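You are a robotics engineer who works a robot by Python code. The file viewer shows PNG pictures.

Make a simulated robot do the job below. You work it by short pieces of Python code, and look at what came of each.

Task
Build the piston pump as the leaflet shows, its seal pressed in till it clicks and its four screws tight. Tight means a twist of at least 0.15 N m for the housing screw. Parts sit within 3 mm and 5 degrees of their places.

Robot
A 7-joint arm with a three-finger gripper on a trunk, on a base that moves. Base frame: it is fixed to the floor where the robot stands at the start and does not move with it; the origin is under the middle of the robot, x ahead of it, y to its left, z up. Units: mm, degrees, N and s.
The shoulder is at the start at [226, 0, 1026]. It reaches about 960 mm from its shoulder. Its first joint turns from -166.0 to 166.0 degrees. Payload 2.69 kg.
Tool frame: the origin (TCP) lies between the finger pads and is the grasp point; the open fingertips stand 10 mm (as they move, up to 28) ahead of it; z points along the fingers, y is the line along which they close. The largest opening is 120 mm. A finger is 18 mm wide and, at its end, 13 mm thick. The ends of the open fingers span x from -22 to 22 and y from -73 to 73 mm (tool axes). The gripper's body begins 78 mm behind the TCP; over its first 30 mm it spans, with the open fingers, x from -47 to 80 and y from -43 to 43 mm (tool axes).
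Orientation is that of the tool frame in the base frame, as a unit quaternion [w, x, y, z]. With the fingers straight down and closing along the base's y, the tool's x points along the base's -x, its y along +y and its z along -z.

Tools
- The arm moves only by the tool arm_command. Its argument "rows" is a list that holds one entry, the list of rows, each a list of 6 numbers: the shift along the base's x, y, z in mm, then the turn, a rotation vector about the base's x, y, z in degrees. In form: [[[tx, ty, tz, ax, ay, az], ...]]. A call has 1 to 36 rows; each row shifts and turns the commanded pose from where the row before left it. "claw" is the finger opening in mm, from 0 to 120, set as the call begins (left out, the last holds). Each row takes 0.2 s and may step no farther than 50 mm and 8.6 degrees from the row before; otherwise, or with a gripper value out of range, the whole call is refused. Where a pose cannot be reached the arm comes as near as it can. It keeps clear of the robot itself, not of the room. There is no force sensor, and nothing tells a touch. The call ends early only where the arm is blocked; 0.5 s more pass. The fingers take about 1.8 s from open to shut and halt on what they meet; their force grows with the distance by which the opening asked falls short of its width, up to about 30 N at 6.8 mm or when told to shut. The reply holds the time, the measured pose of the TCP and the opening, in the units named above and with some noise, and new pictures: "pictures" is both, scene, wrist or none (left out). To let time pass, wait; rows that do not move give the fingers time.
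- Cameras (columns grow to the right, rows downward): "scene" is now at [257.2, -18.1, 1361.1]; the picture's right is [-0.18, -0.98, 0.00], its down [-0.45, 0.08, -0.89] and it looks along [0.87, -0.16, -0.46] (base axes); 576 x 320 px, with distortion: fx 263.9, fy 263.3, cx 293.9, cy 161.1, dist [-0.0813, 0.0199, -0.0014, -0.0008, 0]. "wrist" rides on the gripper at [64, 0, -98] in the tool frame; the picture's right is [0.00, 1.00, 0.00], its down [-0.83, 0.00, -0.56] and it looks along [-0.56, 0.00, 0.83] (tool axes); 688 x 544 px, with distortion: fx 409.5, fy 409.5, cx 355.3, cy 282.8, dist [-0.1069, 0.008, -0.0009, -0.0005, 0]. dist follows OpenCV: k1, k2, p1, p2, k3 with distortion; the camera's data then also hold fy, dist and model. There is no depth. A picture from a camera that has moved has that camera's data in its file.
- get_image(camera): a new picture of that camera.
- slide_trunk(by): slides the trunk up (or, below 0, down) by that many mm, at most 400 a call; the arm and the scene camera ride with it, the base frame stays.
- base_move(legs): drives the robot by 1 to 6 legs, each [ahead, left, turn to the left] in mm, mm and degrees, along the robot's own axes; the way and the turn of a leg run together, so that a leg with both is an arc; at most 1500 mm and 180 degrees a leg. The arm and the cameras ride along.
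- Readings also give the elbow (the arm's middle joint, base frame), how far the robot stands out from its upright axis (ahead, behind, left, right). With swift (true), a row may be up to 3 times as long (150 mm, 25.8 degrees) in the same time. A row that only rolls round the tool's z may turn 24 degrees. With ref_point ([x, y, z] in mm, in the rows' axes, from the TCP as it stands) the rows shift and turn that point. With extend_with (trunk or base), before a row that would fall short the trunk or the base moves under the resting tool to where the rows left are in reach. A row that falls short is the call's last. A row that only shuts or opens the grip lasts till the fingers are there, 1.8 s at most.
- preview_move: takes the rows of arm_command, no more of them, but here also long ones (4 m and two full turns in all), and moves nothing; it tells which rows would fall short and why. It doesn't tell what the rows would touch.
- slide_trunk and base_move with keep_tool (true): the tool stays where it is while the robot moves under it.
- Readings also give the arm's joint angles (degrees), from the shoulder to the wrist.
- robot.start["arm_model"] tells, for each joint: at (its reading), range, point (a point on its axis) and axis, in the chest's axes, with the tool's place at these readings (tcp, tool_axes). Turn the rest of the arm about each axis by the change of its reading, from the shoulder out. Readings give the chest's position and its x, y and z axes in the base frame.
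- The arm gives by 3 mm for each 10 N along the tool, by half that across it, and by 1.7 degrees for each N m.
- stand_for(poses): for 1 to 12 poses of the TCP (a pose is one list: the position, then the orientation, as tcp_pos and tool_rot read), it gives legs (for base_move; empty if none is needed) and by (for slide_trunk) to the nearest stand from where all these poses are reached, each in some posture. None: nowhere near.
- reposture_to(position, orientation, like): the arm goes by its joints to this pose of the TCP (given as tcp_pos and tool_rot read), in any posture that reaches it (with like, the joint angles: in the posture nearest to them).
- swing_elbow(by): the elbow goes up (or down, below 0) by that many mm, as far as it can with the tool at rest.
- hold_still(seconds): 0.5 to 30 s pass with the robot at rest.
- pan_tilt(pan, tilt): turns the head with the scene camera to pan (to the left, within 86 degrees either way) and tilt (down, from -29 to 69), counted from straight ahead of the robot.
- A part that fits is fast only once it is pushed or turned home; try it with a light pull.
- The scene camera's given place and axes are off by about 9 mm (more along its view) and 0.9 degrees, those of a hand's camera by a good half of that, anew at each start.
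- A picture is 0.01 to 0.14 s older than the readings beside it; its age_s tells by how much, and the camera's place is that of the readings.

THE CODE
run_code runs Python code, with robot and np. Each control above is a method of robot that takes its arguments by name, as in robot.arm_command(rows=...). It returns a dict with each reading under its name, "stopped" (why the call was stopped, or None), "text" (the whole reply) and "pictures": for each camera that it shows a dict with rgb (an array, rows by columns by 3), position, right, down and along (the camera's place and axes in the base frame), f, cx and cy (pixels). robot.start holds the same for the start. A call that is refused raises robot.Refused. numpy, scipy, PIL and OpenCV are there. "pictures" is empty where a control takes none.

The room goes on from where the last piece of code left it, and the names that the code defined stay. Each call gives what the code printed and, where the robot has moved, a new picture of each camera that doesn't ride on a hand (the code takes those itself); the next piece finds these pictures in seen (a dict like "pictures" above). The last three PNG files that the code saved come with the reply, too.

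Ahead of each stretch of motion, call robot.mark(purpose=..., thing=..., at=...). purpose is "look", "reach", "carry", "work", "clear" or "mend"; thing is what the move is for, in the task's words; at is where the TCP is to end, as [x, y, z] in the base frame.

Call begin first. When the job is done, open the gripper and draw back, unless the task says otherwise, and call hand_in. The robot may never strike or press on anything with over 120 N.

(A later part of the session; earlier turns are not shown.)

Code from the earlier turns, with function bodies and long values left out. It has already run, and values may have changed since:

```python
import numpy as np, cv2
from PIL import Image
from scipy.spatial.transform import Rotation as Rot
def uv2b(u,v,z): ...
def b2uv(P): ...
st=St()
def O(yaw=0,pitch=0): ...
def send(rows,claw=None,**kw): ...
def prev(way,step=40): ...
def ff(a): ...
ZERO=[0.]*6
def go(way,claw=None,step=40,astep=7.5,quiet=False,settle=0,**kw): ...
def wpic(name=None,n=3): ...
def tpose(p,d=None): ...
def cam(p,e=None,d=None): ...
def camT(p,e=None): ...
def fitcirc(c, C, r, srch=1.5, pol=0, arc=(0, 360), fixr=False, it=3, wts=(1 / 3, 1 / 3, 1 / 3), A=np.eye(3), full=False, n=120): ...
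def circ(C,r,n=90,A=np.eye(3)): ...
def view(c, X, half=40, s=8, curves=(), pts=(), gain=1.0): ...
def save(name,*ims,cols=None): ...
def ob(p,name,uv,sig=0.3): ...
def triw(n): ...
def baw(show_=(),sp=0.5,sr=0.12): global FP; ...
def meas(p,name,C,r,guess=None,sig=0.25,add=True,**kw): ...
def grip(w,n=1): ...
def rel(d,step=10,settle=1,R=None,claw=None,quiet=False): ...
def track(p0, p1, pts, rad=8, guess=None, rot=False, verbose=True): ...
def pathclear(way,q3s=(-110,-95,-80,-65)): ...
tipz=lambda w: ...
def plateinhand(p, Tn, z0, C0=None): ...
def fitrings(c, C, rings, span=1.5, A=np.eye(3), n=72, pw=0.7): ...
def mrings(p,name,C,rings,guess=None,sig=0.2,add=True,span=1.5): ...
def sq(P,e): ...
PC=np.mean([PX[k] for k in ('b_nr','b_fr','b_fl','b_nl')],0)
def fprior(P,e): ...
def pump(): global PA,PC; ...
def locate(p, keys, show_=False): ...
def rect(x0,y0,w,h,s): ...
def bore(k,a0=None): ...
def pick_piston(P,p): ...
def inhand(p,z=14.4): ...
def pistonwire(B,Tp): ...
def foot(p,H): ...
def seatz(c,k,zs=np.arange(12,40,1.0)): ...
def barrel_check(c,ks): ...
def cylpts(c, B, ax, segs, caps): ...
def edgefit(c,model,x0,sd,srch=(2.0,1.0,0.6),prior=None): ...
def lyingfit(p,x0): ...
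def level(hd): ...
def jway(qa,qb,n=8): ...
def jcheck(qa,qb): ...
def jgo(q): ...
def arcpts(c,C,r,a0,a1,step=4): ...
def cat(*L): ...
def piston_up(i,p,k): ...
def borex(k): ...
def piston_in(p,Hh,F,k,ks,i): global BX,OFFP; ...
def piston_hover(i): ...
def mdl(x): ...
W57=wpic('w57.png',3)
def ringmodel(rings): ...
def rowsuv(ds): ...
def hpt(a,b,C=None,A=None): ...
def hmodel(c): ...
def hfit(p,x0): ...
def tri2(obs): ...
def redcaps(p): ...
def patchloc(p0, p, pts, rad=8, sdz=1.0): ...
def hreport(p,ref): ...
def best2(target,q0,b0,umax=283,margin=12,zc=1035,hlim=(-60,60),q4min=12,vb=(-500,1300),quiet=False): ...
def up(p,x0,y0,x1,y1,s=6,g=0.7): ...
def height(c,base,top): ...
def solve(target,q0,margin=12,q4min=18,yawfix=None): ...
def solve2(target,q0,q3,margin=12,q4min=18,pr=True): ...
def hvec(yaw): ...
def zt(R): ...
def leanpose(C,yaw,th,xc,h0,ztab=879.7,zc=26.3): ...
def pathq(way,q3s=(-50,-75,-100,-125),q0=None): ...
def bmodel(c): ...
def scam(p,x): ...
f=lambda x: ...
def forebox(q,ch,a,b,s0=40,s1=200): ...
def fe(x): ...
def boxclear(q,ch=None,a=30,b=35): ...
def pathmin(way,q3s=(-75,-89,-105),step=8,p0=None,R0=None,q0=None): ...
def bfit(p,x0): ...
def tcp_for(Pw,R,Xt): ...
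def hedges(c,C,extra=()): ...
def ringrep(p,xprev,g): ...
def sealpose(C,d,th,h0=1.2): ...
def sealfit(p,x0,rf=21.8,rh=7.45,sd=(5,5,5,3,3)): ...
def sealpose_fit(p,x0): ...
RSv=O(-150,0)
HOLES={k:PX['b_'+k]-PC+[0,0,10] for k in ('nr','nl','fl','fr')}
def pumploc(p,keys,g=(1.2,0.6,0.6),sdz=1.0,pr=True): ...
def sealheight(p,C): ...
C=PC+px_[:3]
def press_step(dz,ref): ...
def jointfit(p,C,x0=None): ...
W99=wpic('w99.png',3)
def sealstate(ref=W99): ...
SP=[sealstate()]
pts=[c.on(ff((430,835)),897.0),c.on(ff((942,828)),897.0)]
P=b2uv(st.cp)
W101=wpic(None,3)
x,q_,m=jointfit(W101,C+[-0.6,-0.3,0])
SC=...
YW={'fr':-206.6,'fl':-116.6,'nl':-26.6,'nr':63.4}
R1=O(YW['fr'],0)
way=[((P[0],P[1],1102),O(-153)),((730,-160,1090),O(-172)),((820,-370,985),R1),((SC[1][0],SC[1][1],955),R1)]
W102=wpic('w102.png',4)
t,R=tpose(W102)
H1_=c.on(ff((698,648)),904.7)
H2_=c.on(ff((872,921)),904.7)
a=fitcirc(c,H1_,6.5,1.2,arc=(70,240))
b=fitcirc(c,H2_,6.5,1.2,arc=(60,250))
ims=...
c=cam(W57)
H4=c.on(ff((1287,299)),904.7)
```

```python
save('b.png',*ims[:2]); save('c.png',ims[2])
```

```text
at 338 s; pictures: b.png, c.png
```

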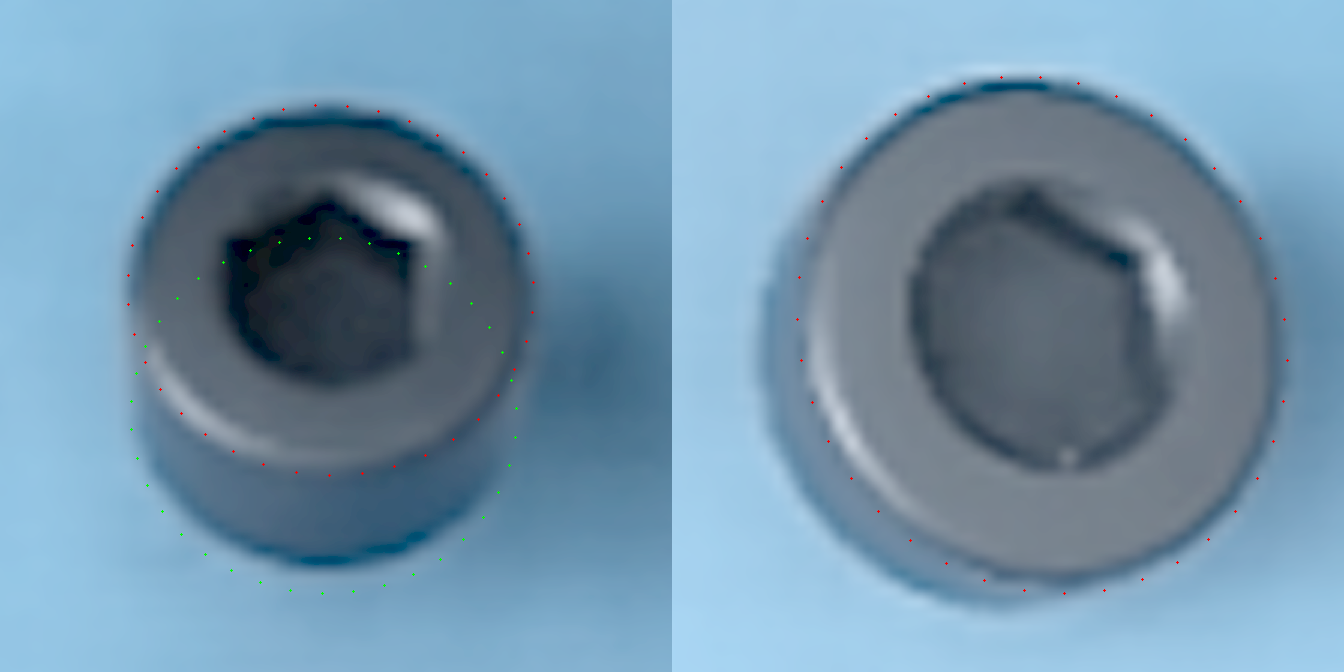

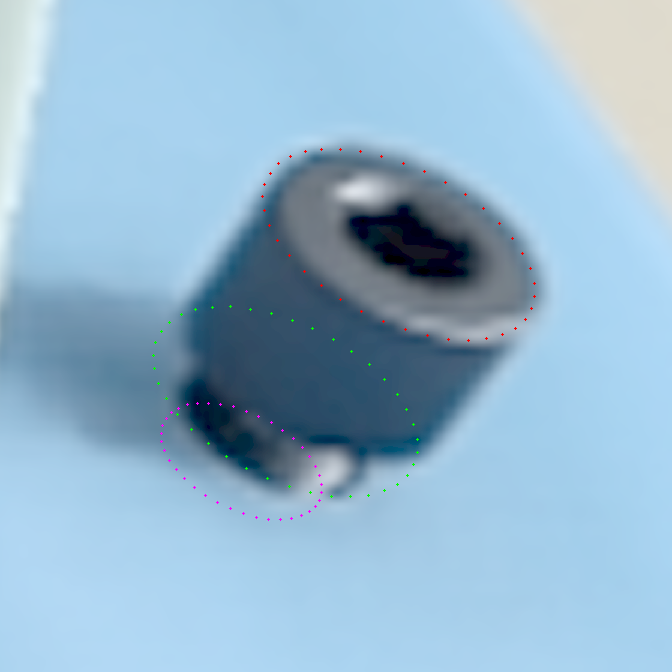

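```python
def headfit(c,G,ax=(0,0,1.),sd=(3,3,3),x0=(0,0,0)):
    ax=np.array(ax,float)
    def m(x): return cylpts(c,G+x[:3]-ax*8,ax,[(1,7.5,6.5)],[(7.6,6.45,-1),(0.3,6.45,1)])
    x,q=edgefit(c,m,x0,sd,srch=(1.2,0.7,0.5,0.4)); return G+x,q,m(x)[0]
c=cam(W102)
for G in ([825.5,-388.5,906.5],[882.1,-385.6,906.5]): print(headfit(c,np.array(G))[:2])
G,_,_=headfit(c,np.array([825.5,-388.5,906.5]),sd=(3,3,0.7)); print(G)
tgt=np.r_[tcp_for(G,R1,[0,0.8,0])[:2],G[2]-9.5+27.3]-(t-b2uv(st.cp)); print(tgt)
go([(tgt+[0,0,12],R1),(tgt,R1)],step=12,settle=2)
W103=wpic('w103.png',4); t,R=tpose(W103)
G2,q_,P_=headfit(cam(W103),G); print(G2,q_,'in tool',R.T@(G2-t),'tool-cmd',t-b2uv(st.cp))
save('b.png',view(cam(W103),G2,40,10,[P_],gain=1.8))
```

```text
(array([ 825.82, -388.75,  907.44]), np.float64(0.04605007228315865))
(array([ 882.22, -385.82,  908.18]), np.float64(0.09237567238313724))
[ 825.65 -388.66  907.03]
[ 826.23 -386.94  926.29]
t 339.0 tcp uv [ 824.34 -386.66  927.  ] yaw-TH,pitch,roll [153.28   0.24  -0.08] w 26.9 q [88.2, 103.7, -73.5, 127.4, -68.9, 94.4, 68.5] elbow [ 535. -600. 1120.] trunk [-603.0, 10.0] stopped None
   err to cmd [-1.89  0.28  0.71] [ 0.15  0.21 -0.13]
[ 825.7  -389.12  908.49] 0.18173108294318296 in tool [ 1.45  1.58 18.12] tool-cmd [-1.09 -0.14  0.32]
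at 339 s; pictures: scene, w103.png, b.png
```

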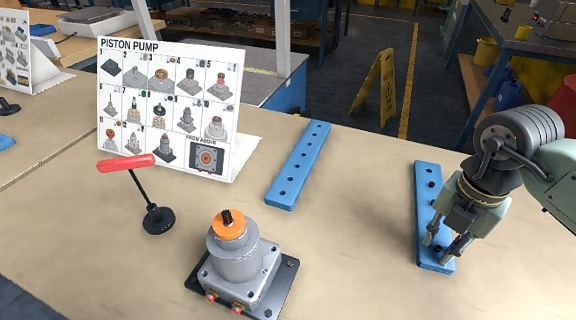

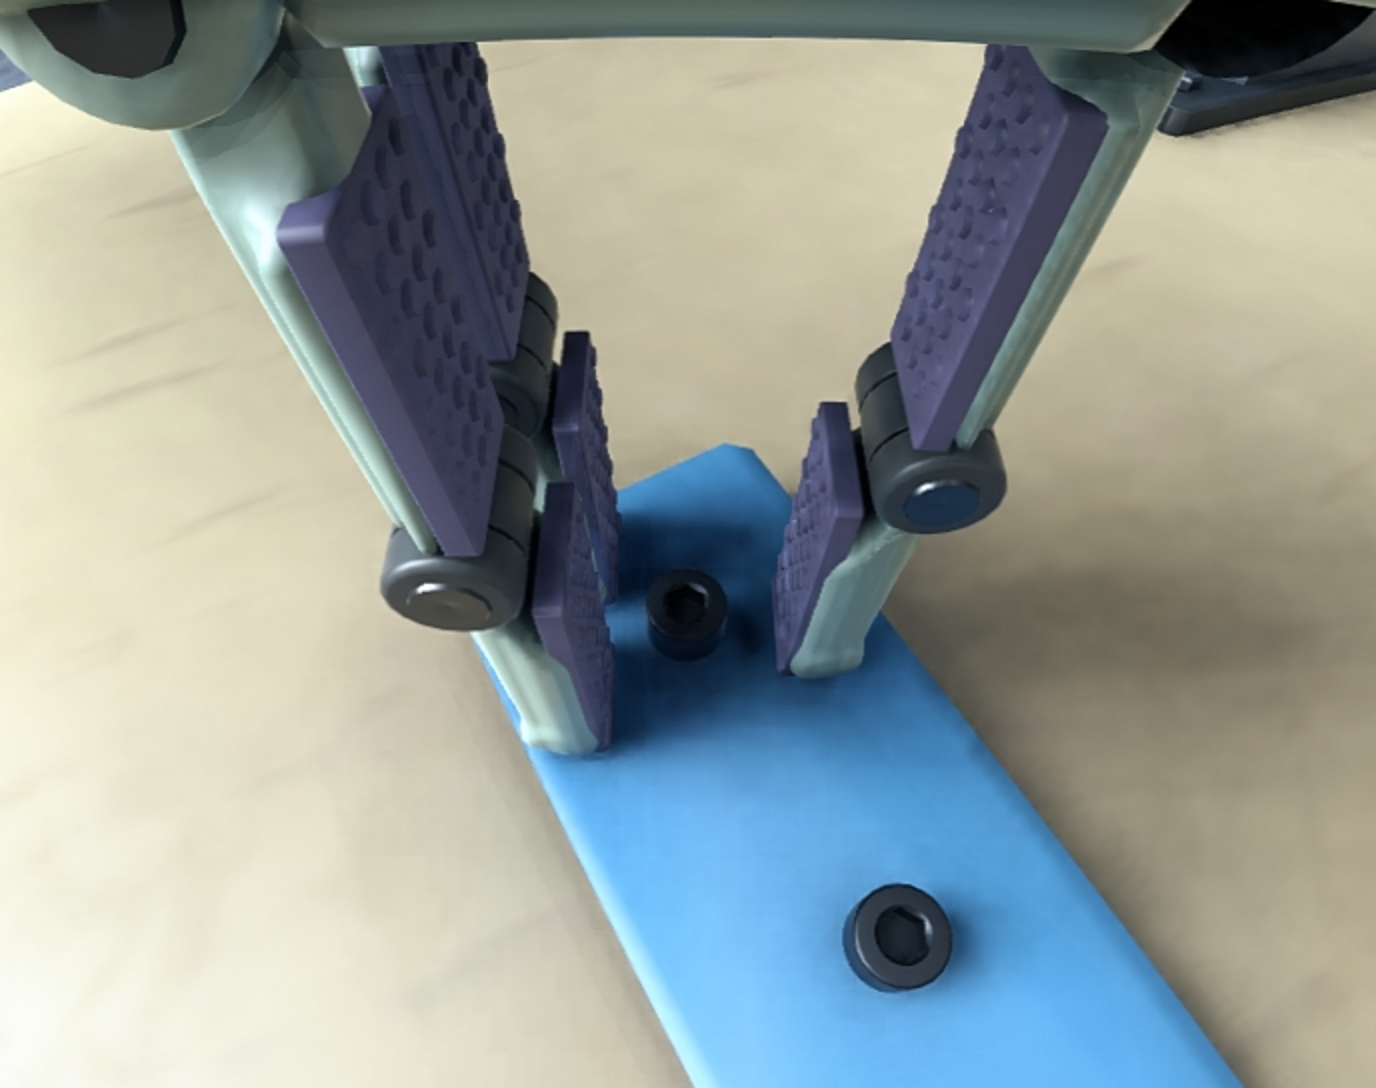

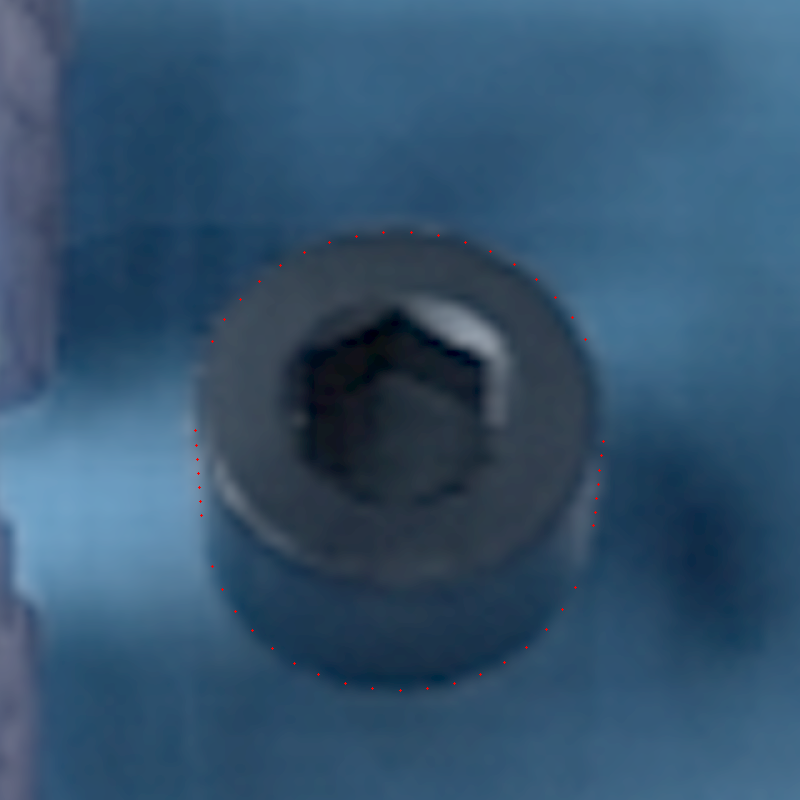

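```python
d=track(W102,W103,[G,[882.2,-385.8,907.5]],rad=7.5)
lift=max(0,d[2]-0.3)+0.7
mv=R@np.array([1.3,0.7,0]); mv[2]=lift; print(mv)
rel(mv,step=3,settle=1)
grip(8.3,2)
W104=wpic('w104.png',4); ct=camT(W104)
G3,q_,P_=headfit(ct,np.array([0,0.8,19.]),ax=(0,0,-1)); print(G3,q_)
save('b.png',view(ct,G3,40,10,[P_],gain=1.8))
```

```text
cmd shift [ -3.27   3.56 -28.71] true minus cmd [-0.21  1.12  1.64] rms 0.49
[ 0.85 -1.21  2.04]
t 339.6 tcp uv [ 827.5  -388.87  927.7 ] yaw-TH,pitch,roll [153.28   0.26  -0.19] w 26.9 q [88.1, 103.7, -73.4, 127.0, -68.8, 94.5, 68.2] elbow [ 539. -600. 1121.] trunk [-603.0, 10.0] stopped None
   err to cmd [ 0.42 -0.71 -0.63] [ 0.26  0.19 -0.13]
grip 11.7 t 340.6 err [ 0.51 -0.73 -0.73]
[ 0.51  0.82 17.95] 0.1209548527365813
at 341 s; pictures: scene, w104.png, b.png
```

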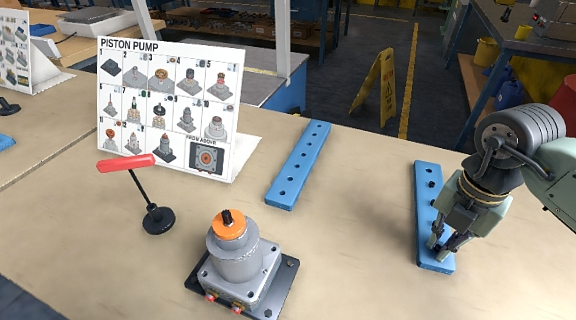

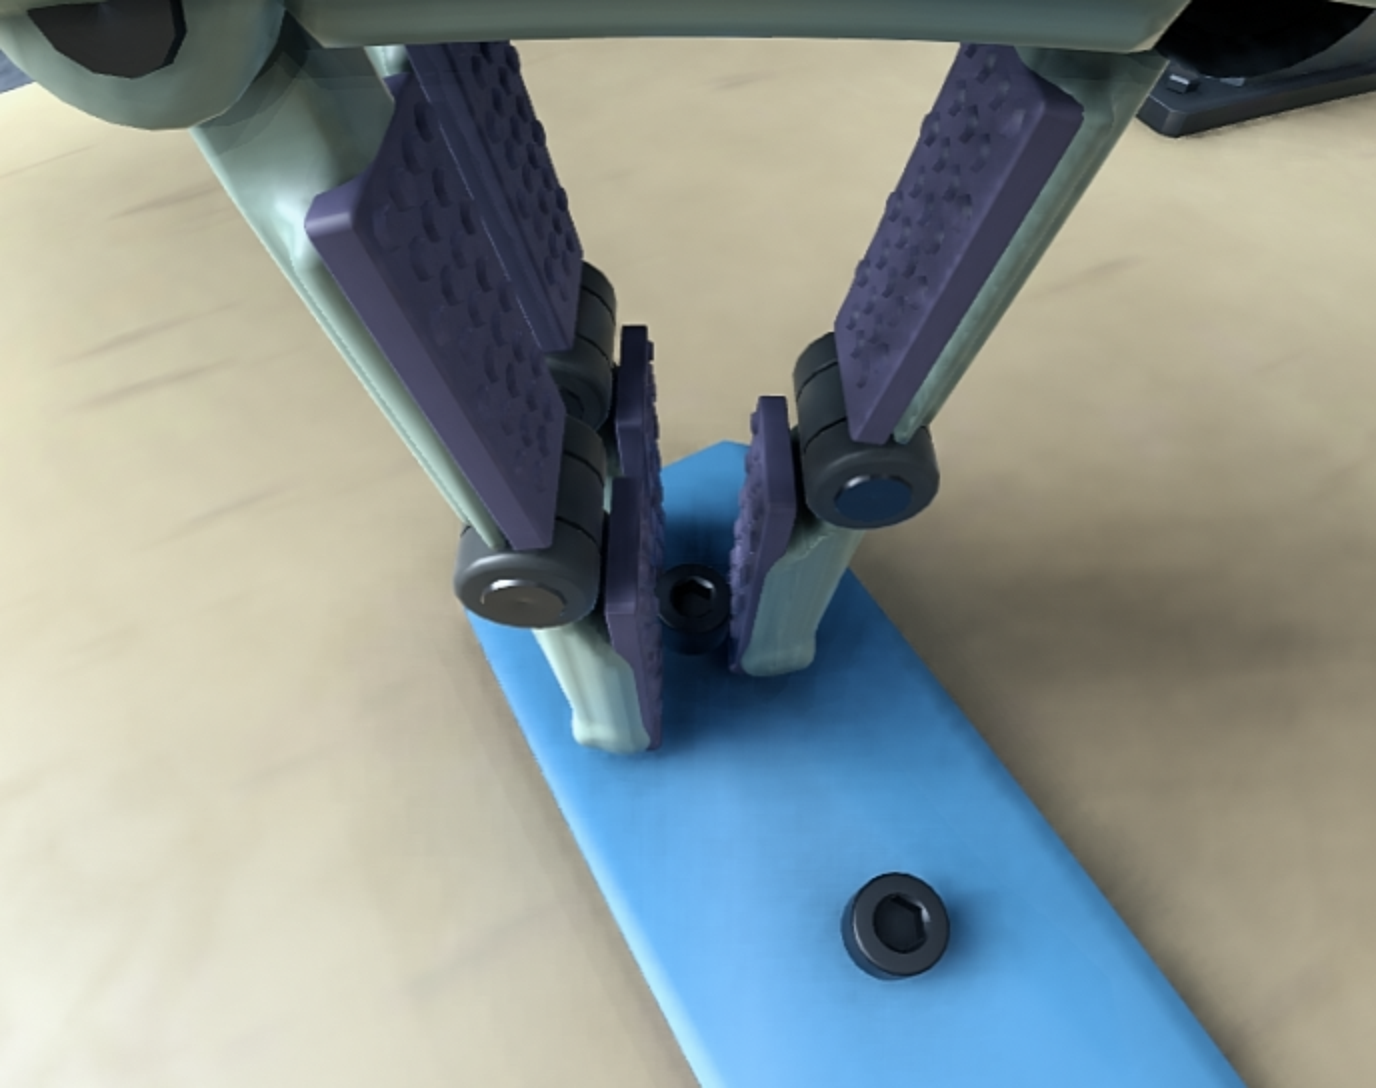

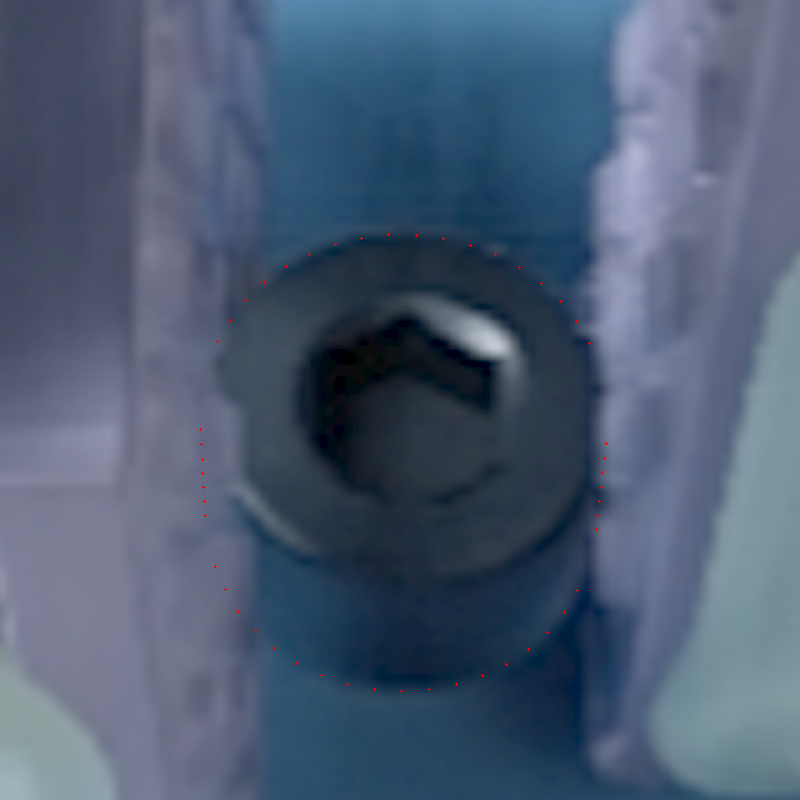

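```python
PO=np.array([0.5,-0.1,1.0])
def holeC(k): return PC+PO+HOLES[k]
def outv(k): v=HOLES[k]*[1,1,0]; return v/np.linalg.norm(v)
def screw_way(k,zt=46.0,out=1.5,up=11):
    R=O(YW[k],2); Ph=tcp_for(holeC(k)+outv(k)*out+[0,0,up],R,[0.3,0.8,zt]); return R,Ph
k='fr'; Rk,Ph=screw_way(k)
P=b2uv(st.cp)
way=[(P+[0,0,45],R1),(Ph+outv(k)*60+[0,0,18],Rk),(Ph+outv(k)*12+[0,0,6],Rk),(Ph,Rk)]
prev(way+[(Ph-[0,0,21],Rk)])
robot.mark(purpose='carry',thing='housing screw',at=list(map(float,uv2b(*(Ph-[0,0,19])))))
go([(P+[0,0,24],R1)],step=7,quiet=True); print('w',st.w)
W105=wpic('w105.png',3); ct=camT(W105)
save('b.png',view(ct,[0,0.8,32],(45,55),8,[circ([0.5,0.8,18],6.5,30),circ([0.5,0.8,42],4,30),circ([0.5,0.8,46],4,30)],gain=1.8))
```

```text
11 every row is in reach
w 11.7
at 342 s; pictures: scene, w105.png, b.png
```

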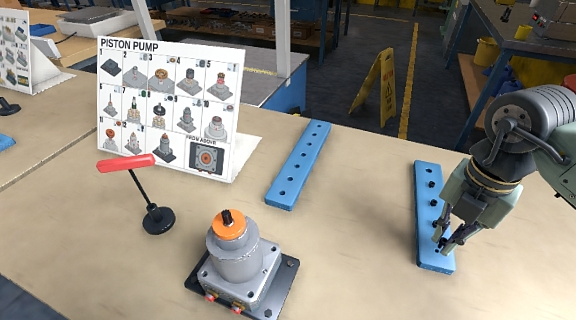

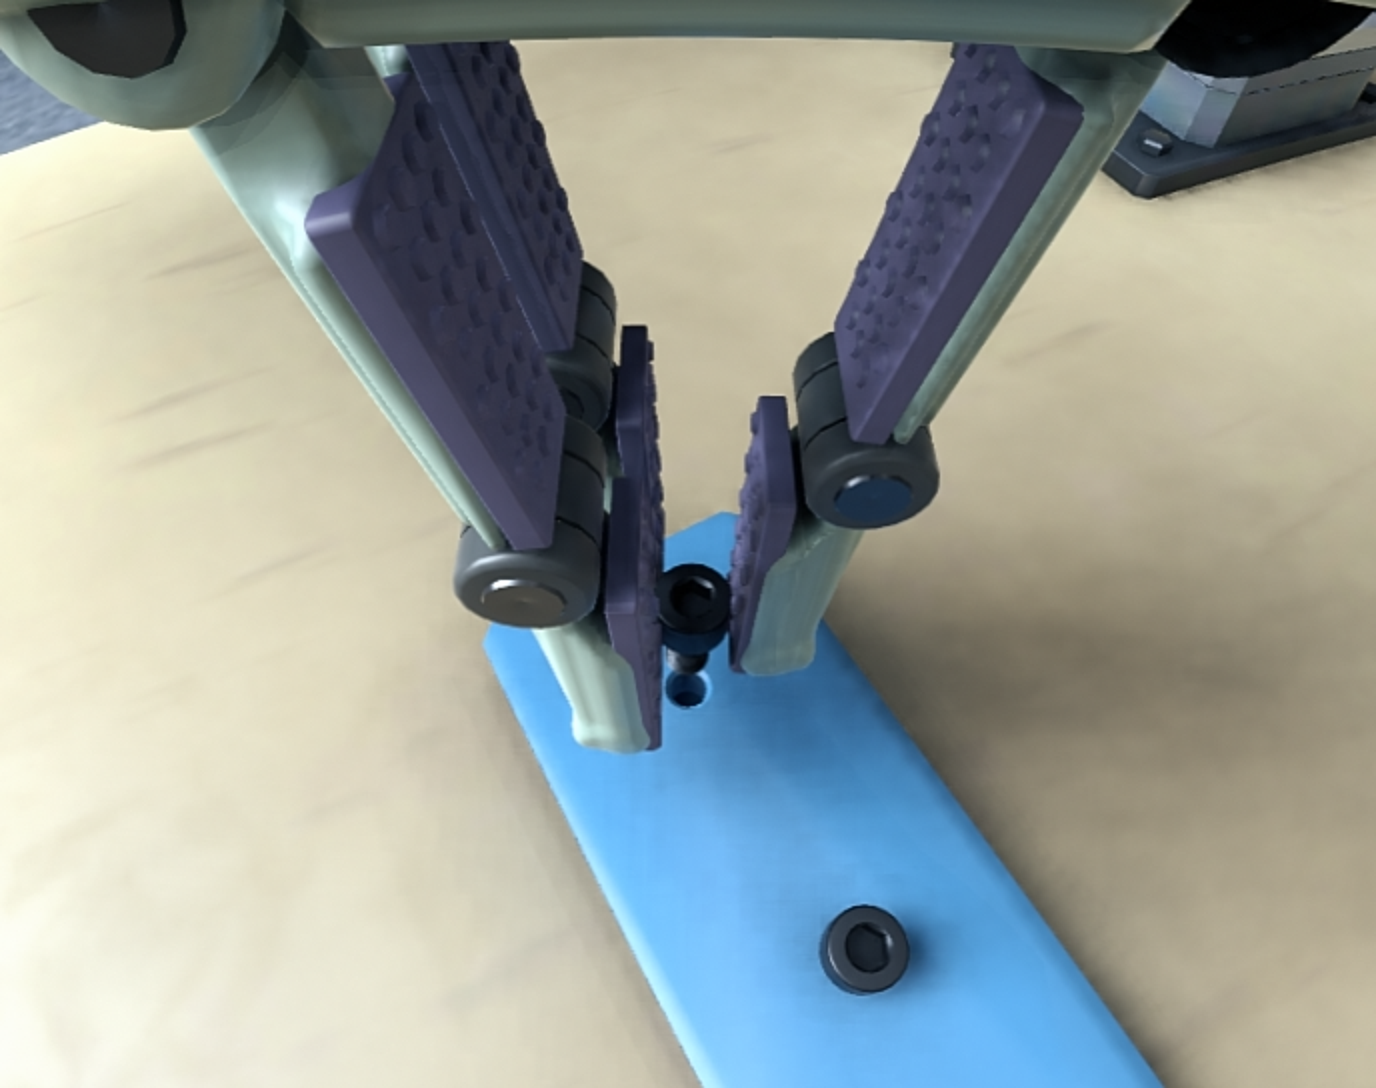

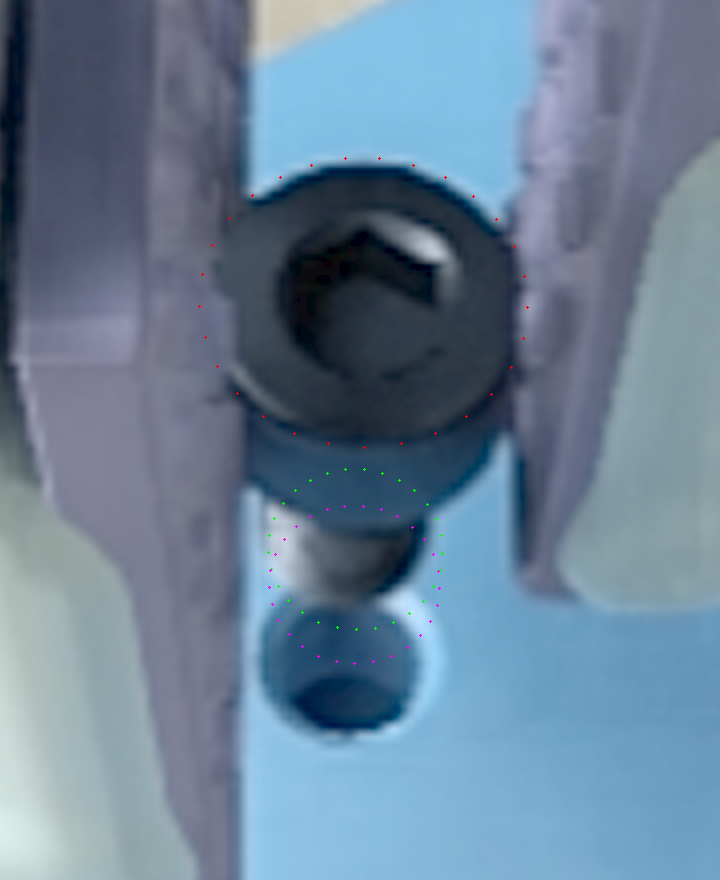

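```python
import inspect
print(st.p, b2uv(st.cp), st.w, st.q)
Image.fromarray(W105['rgb'][::-1,::-1]).resize((1376,1088),Image.BICUBIC).save('w105b.png')
```

```text
[ 881.5 -233.   952.6] [ 827.08 -388.15  952.33] 11.7 [ 88.2 105.3 -70.5 125.4 -65.9  96.3  67.6]
at 342 s; pictures: w105b.png
```

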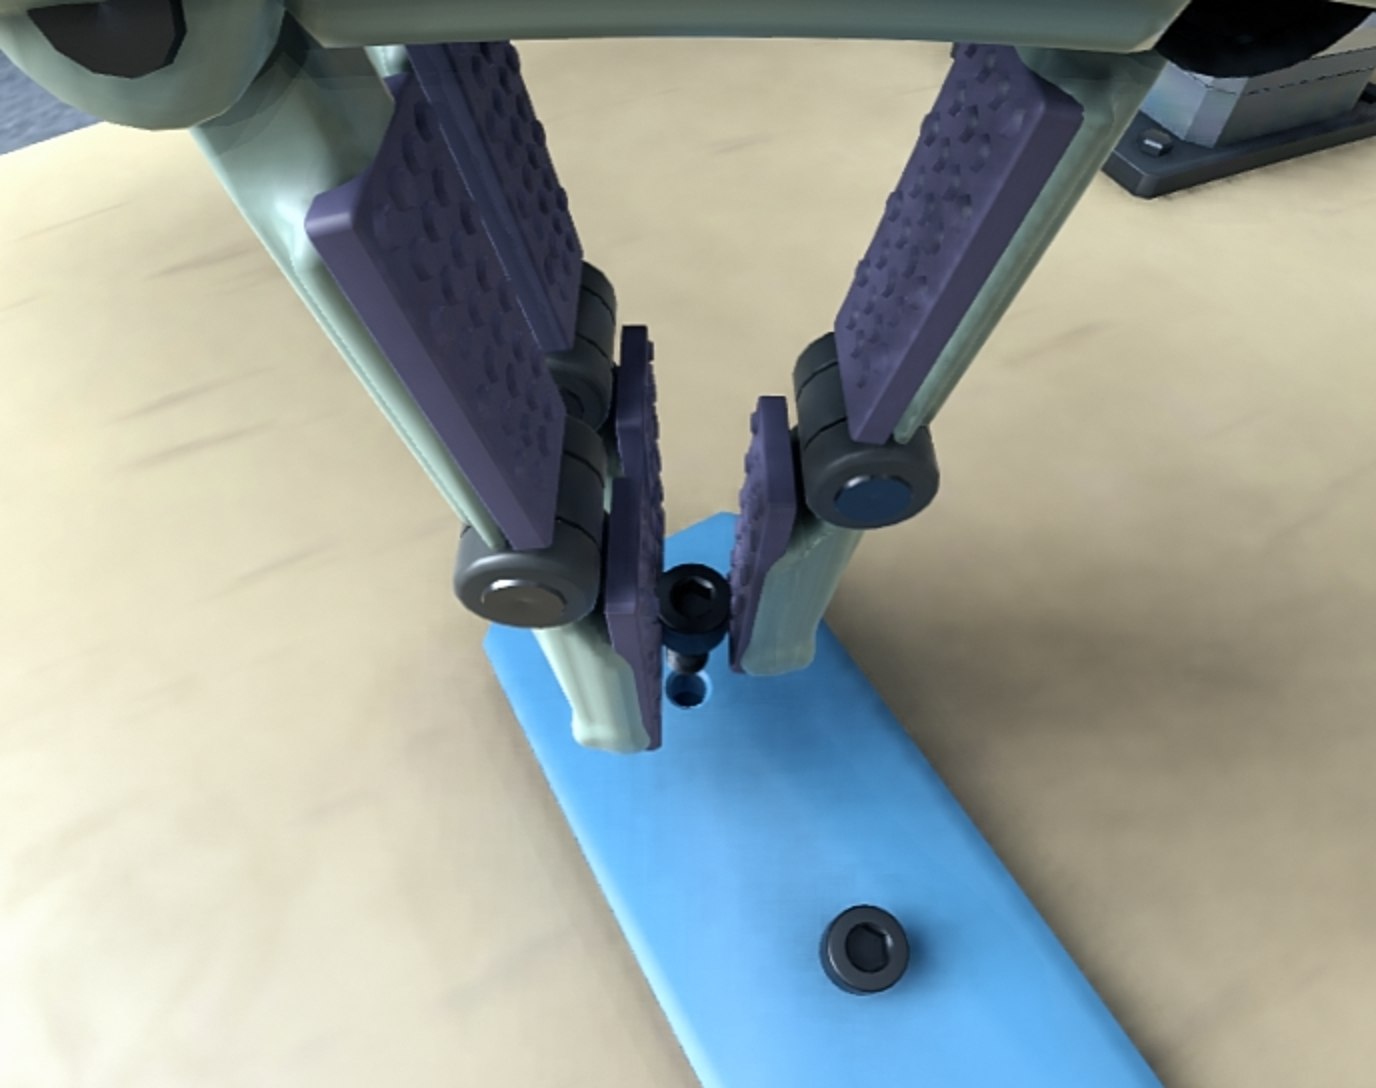

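```python
cT=camT(W105)
Hh=np.array([0.5,0.8,18.0])
a=view(cT,Hh+[0,0,14],(30,45),10,gain=2.0)
b=view(cT,Hh+[0,0,14],(30,45),10,gain=2.0,curves=[circ(Hh,6.5),circ(Hh+[0,0,8],6.5),circ(Hh+[0,0,22],4),circ(Hh+[0,0,26],4),circ(Hh+[0,0,30],4)])
Image.fromarray(np.hstack([a,b])).save('z1.png')
print(cT.t)
```

```text
[ 62.55   3.   -96.69]
at 342 s; pictures: z1.png
```

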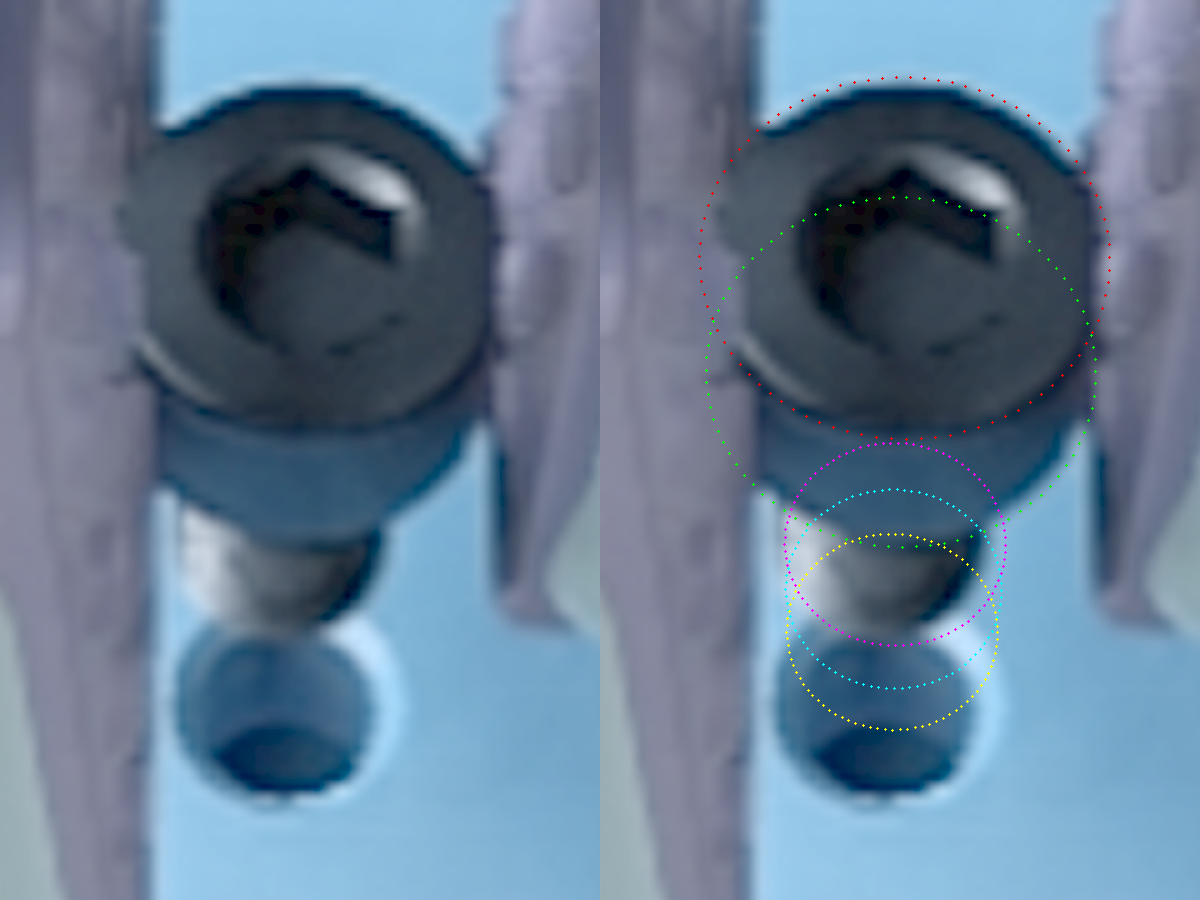

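```python
k='fr'; Rk,Ph=screw_way(k,zt=41,out=1.5,up=10)
P=b2uv(st.cp)
way=[(P+[0,0,45],R1),(Ph+outv(k)*60+[0,0,18],Rk),(Ph+outv(k)*12+[0,0,6],Rk),(Ph,Rk)]
prev(way)
robot.mark(purpose='carry',thing='housing screw',at=list(map(float,uv2b(*Ph))))
r=go(way,settle=2)
W106=wpic('w106.png')
```

```text
10 every row is in reach
t 344.4 tcp uv [ 712.75 -112.21  981.8 ] yaw-TH,pitch,roll [153.5    1.83   0.14] w 11.7 q [46.1, 110.6, -58.5, 137.4, -51.5, 93.1, 124.8] elbow [ 745. -470. 1174.] trunk [-603.0, 10.0] stopped None
   err to cmd [-1.44 -0.43 -1.2 ] [-0.18 -0.12  0.1 ]
at 344 s; pictures: scene, w106.png
```

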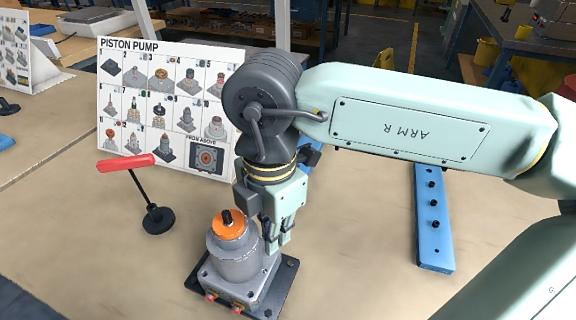

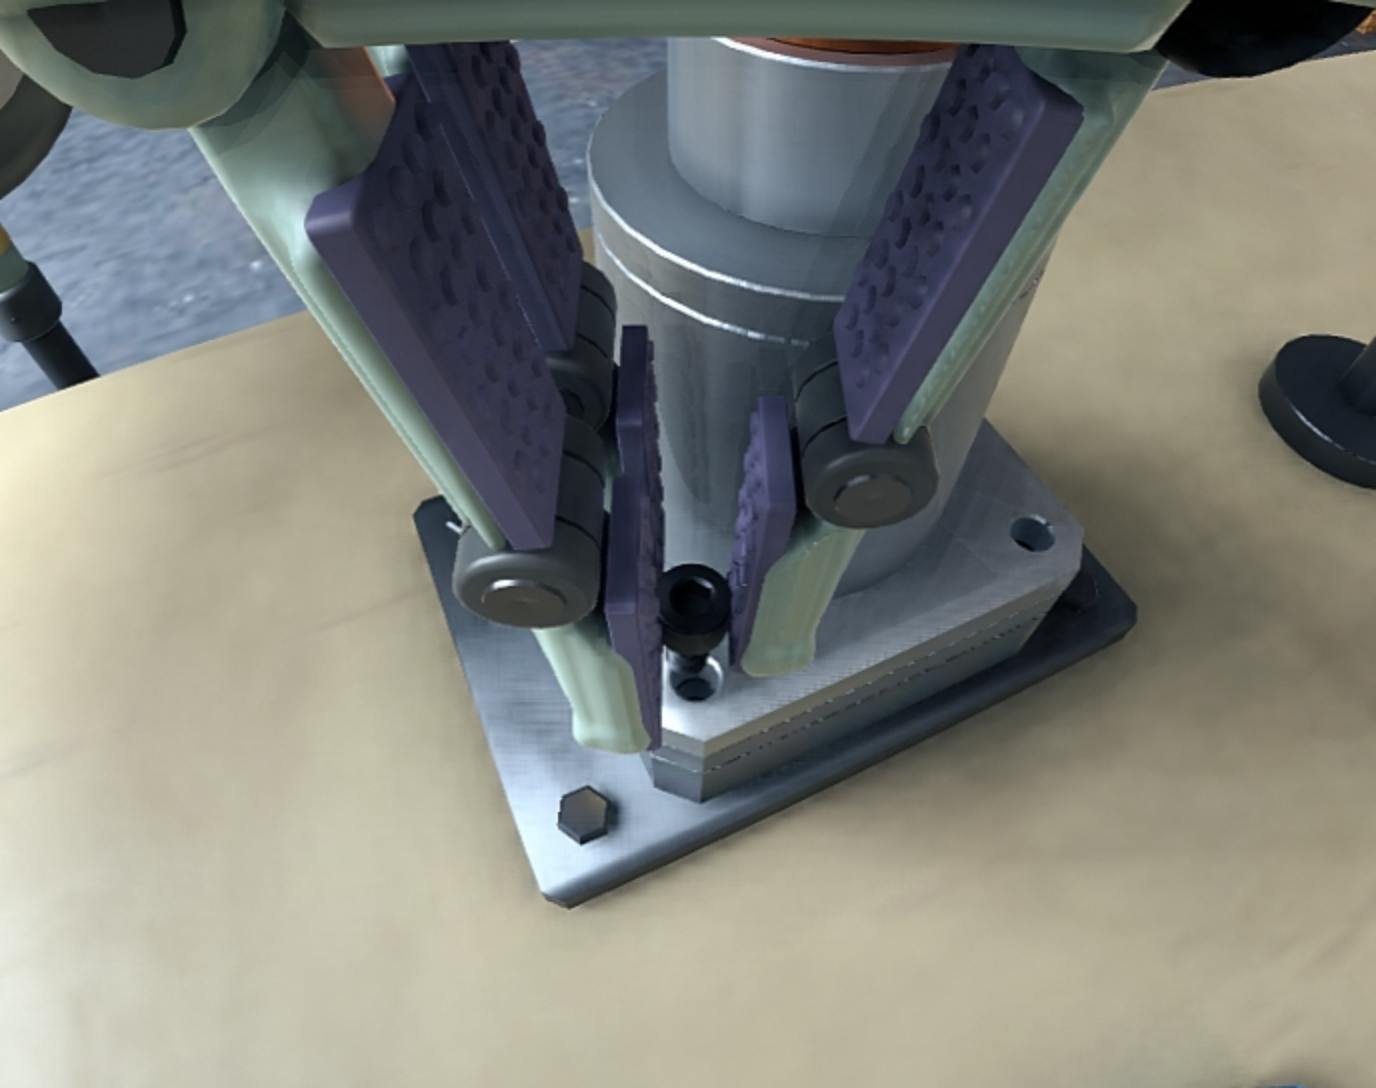

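```python
c=cam(W106); t,Rm=tpose(W106); cT=camT(W106)
x=pumploc(W106,['fr','fl'],g=PO)
Hc=PC+x[:3]+Rot.from_euler('z',x[3],degrees=True).apply(HOLES['fr'])
print('hole',Hc,'tool',t)
tip=np.array([0.5,1.1,40.5]); tipw=t+Rm@tip; print('tip world',tipw,'diff',Hc-tipw)
a=view(c,Hc+[0,0,8],(30,45),10,gain=2.0)
b=view(c,Hc+[0,0,8],(30,45),10,gain=2.0,curves=[circ(Hc,5),circ(Hc-[0,0,.8],4.2),circ(tipw,3.5),circ(Hc-[0,0,10],4.2)])
Hf=PC+x[:3]+HOLES['fl']
d=view(c,Hf,(20,45),10,gain=2.0,curves=[circ(Hf,5),circ(Hf-[0,0,.8],4.2)])
Image.fromarray(np.hstack([a,b,d])).save('z2.png')
```

```text
pump offset [ 1.33 -0.17  0.3  -0.08] res px 0.03
hole [ 712.56 -111.03  931.32] tool [ 713.61 -112.18  982.4 ]
tip world [ 712.33 -112.83  941.91] diff [  0.23   1.8  -10.59]
at 344 s; pictures: z2.png
```

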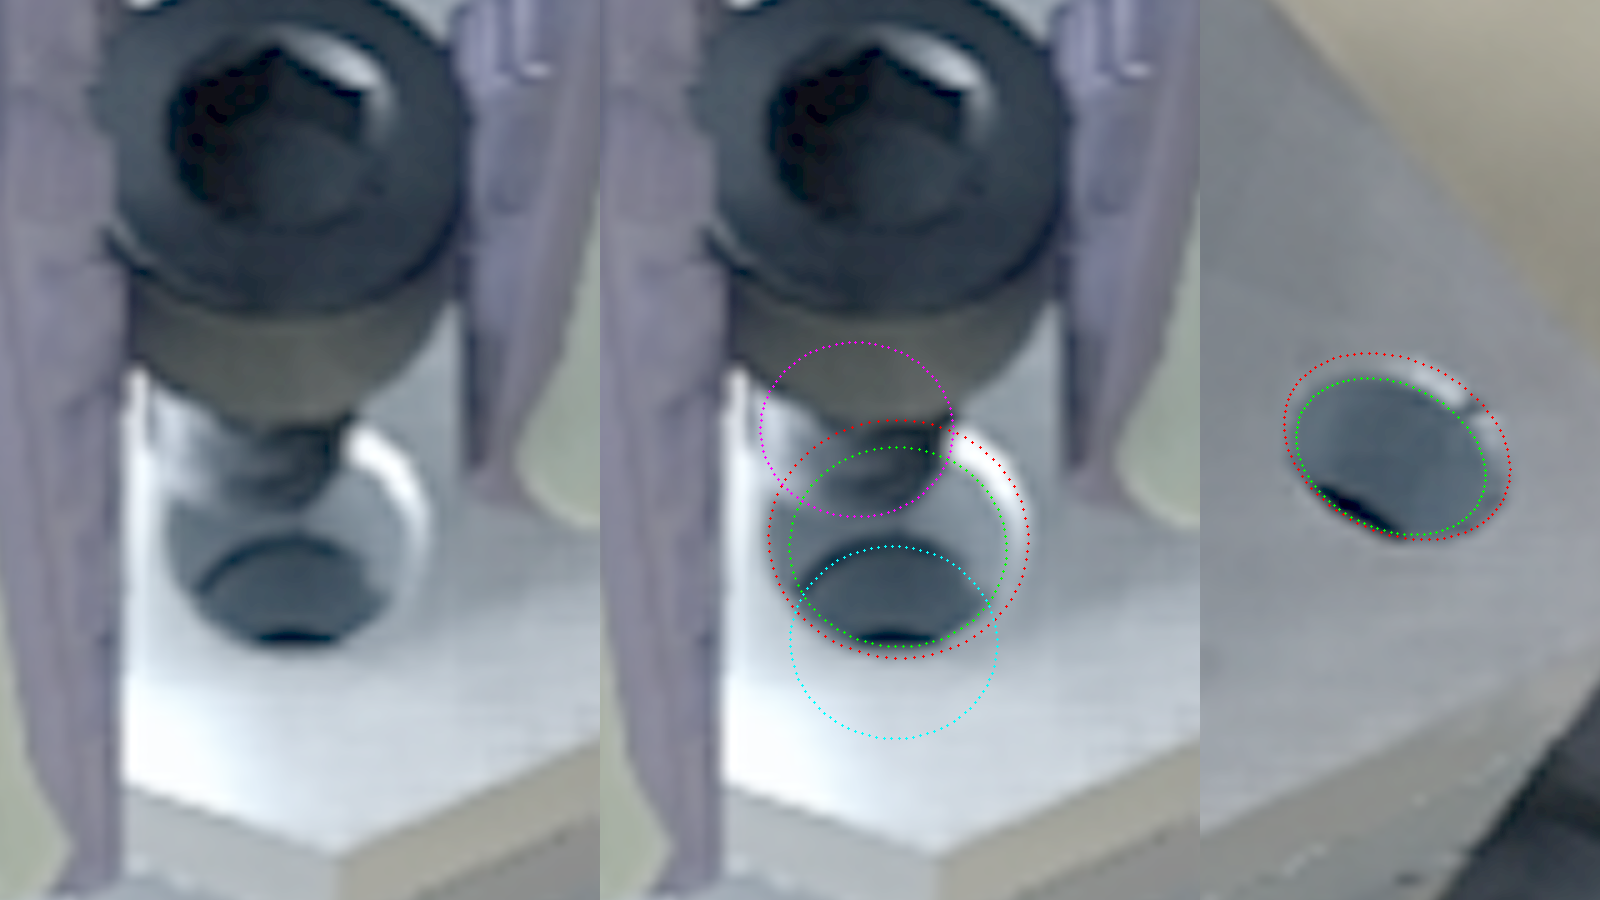

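```python
r=rel([0.25,1.8,-8.8],step=8,settle=2)
W107=wpic()
def tipcheck(p,k,keys,tip,name,g=None):
    c=cam(p); t,Rm=tpose(p)
    x=pumploc(p,keys,g=(PO if g is None else g))
    Hc=PC+x[:3]+Rot.from_euler('z',x[3],degrees=True).apply(HOLES[k])
    tipw=t+Rm@tip; print('hole',Hc,'tool',t,'tip world',tipw,'diff',Hc-tipw)
    a=view(c,Hc+[0,0,8],(30,40),10,gain=2.0)
    b=view(c,Hc+[0,0,8],(30,40),10,gain=2.0,curves=[circ(Hc,5),circ(Hc-[0,0,.8],4.2),circ(tipw,3.5)])
    Image.fromarray(np.hstack([a,b])).save(name); return Hc-tipw
c=cam(W107); t,Rm=tpose(W107)
x=pumploc(W107,['fl'],g=(1.33,-0.17,0.3),sdz=0.3)
Hc=PC+x[:3]+HOLES['fr']; tipw=t+Rm@tip; print(Hc-tipw, t)
a=view(c,Hc+[0,0,8],(30,40),10,gain=2.0)
b=view(c,Hc+[0,0,8],(30,40),10,gain=2.0,curves=[circ(Hc,5),circ(Hc-[0,0,.8],4.2),circ(tipw,3.5)])
Image.fromarray(np.hstack([a,b])).save('z3.png')
```

```text
t 345.3 tcp uv [ 713.57 -109.41  973.3 ] yaw-TH,pitch,roll [153.5    1.96   0.05] w 11.7 q [45.8, 110.5, -60.0, 138.0, -52.6, 92.0, 125.0] elbow [ 744. -470. 1169.] trunk [-603.0, 10.0] stopped None
   err to cmd [-0.87  0.57 -0.9 ] [-0.05 -0.02  0.1 ]
pump offset [ 0.93 -0.33  0.3   0.  ] res px 0.0
[-0.52 -0.45 -2.29] [ 714.06 -110.09  974.1 ]
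at 345 s; pictures: scene, z3.png
```

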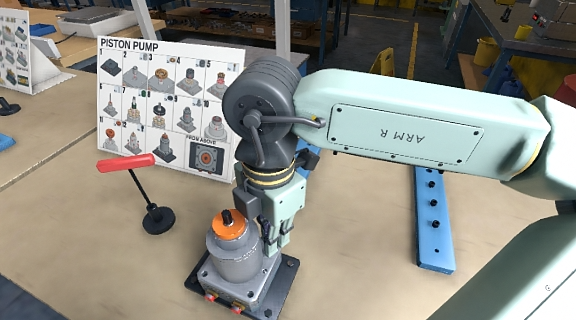

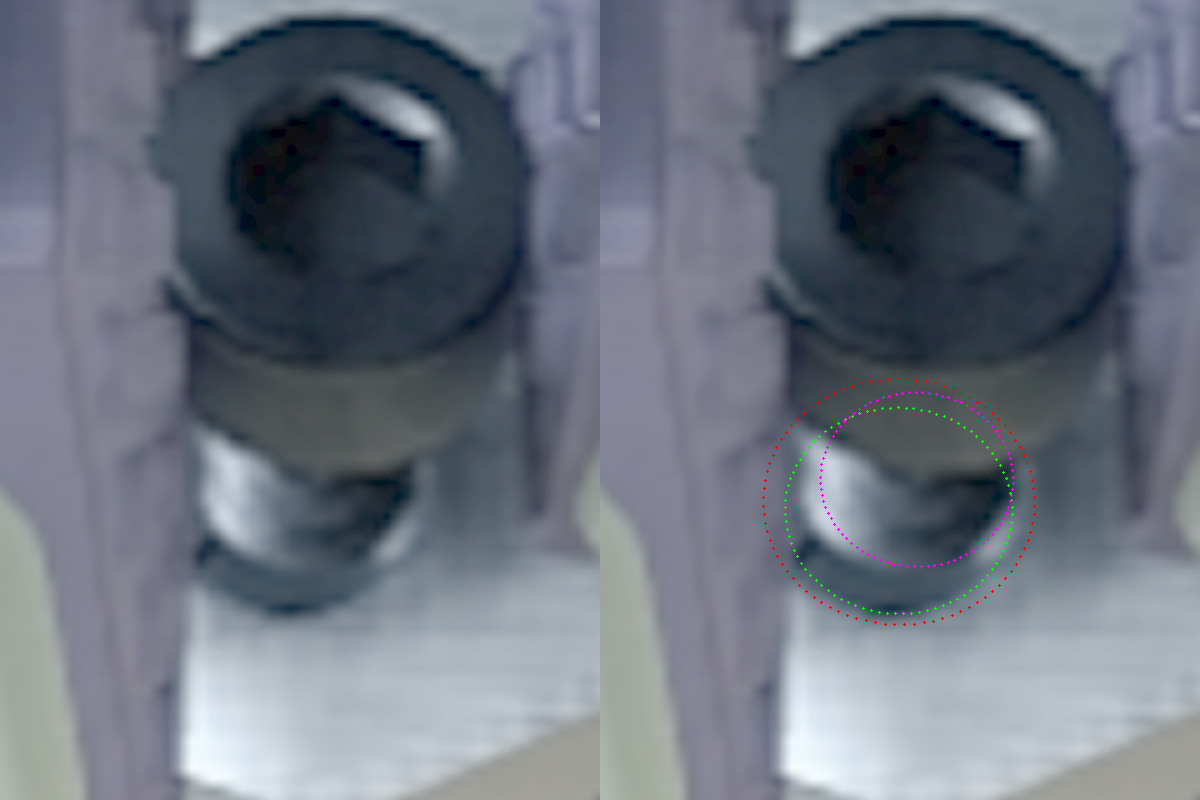

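```python
r=rel([-0.3,-0.4,-7.5],step=5,settle=2)
W108=wpic('w108.png')
c=cam(W108); t,Rm=tpose(W108)
x=pumploc(W108,['fl'],g=(1.0,-0.3,0.3),sdz=0.3)
Hc=PC+x[:3]+HOLES['fr']; tipw=t+Rm@tip; print(Hc-tipw, t)
cT=camT(W108)
a=view(camT(W107),Hh+[0,0,14],(30,40),10,gain=2.0);b=view(cT,Hh+[0,0,14],(30,40),10,gain=2.0)
Image.fromarray(np.hstack([a,b])).save('z4.png')
```

```text
t 346.4 tcp uv [ 714.44 -110.79  967.1 ] yaw-TH,pitch,roll [153.5    1.96   0.05] w 11.7 q [46.0, 110.1, -60.9, 138.8, -53.5, 91.3, 125.0] elbow [ 747. -475. 1165.] trunk [-603.0, 10.0] stopped None
   err to cmd [ 0.29 -0.41  0.4 ] [-0.05 -0.02  0.1 ]
pump offset [ 0.89 -0.31  0.3   0.  ] res px 0.0
[-0.84  0.14  5.04] [ 714.36 -110.64  966.77]
at 346 s; pictures: scene, w108.png, z4.png
```

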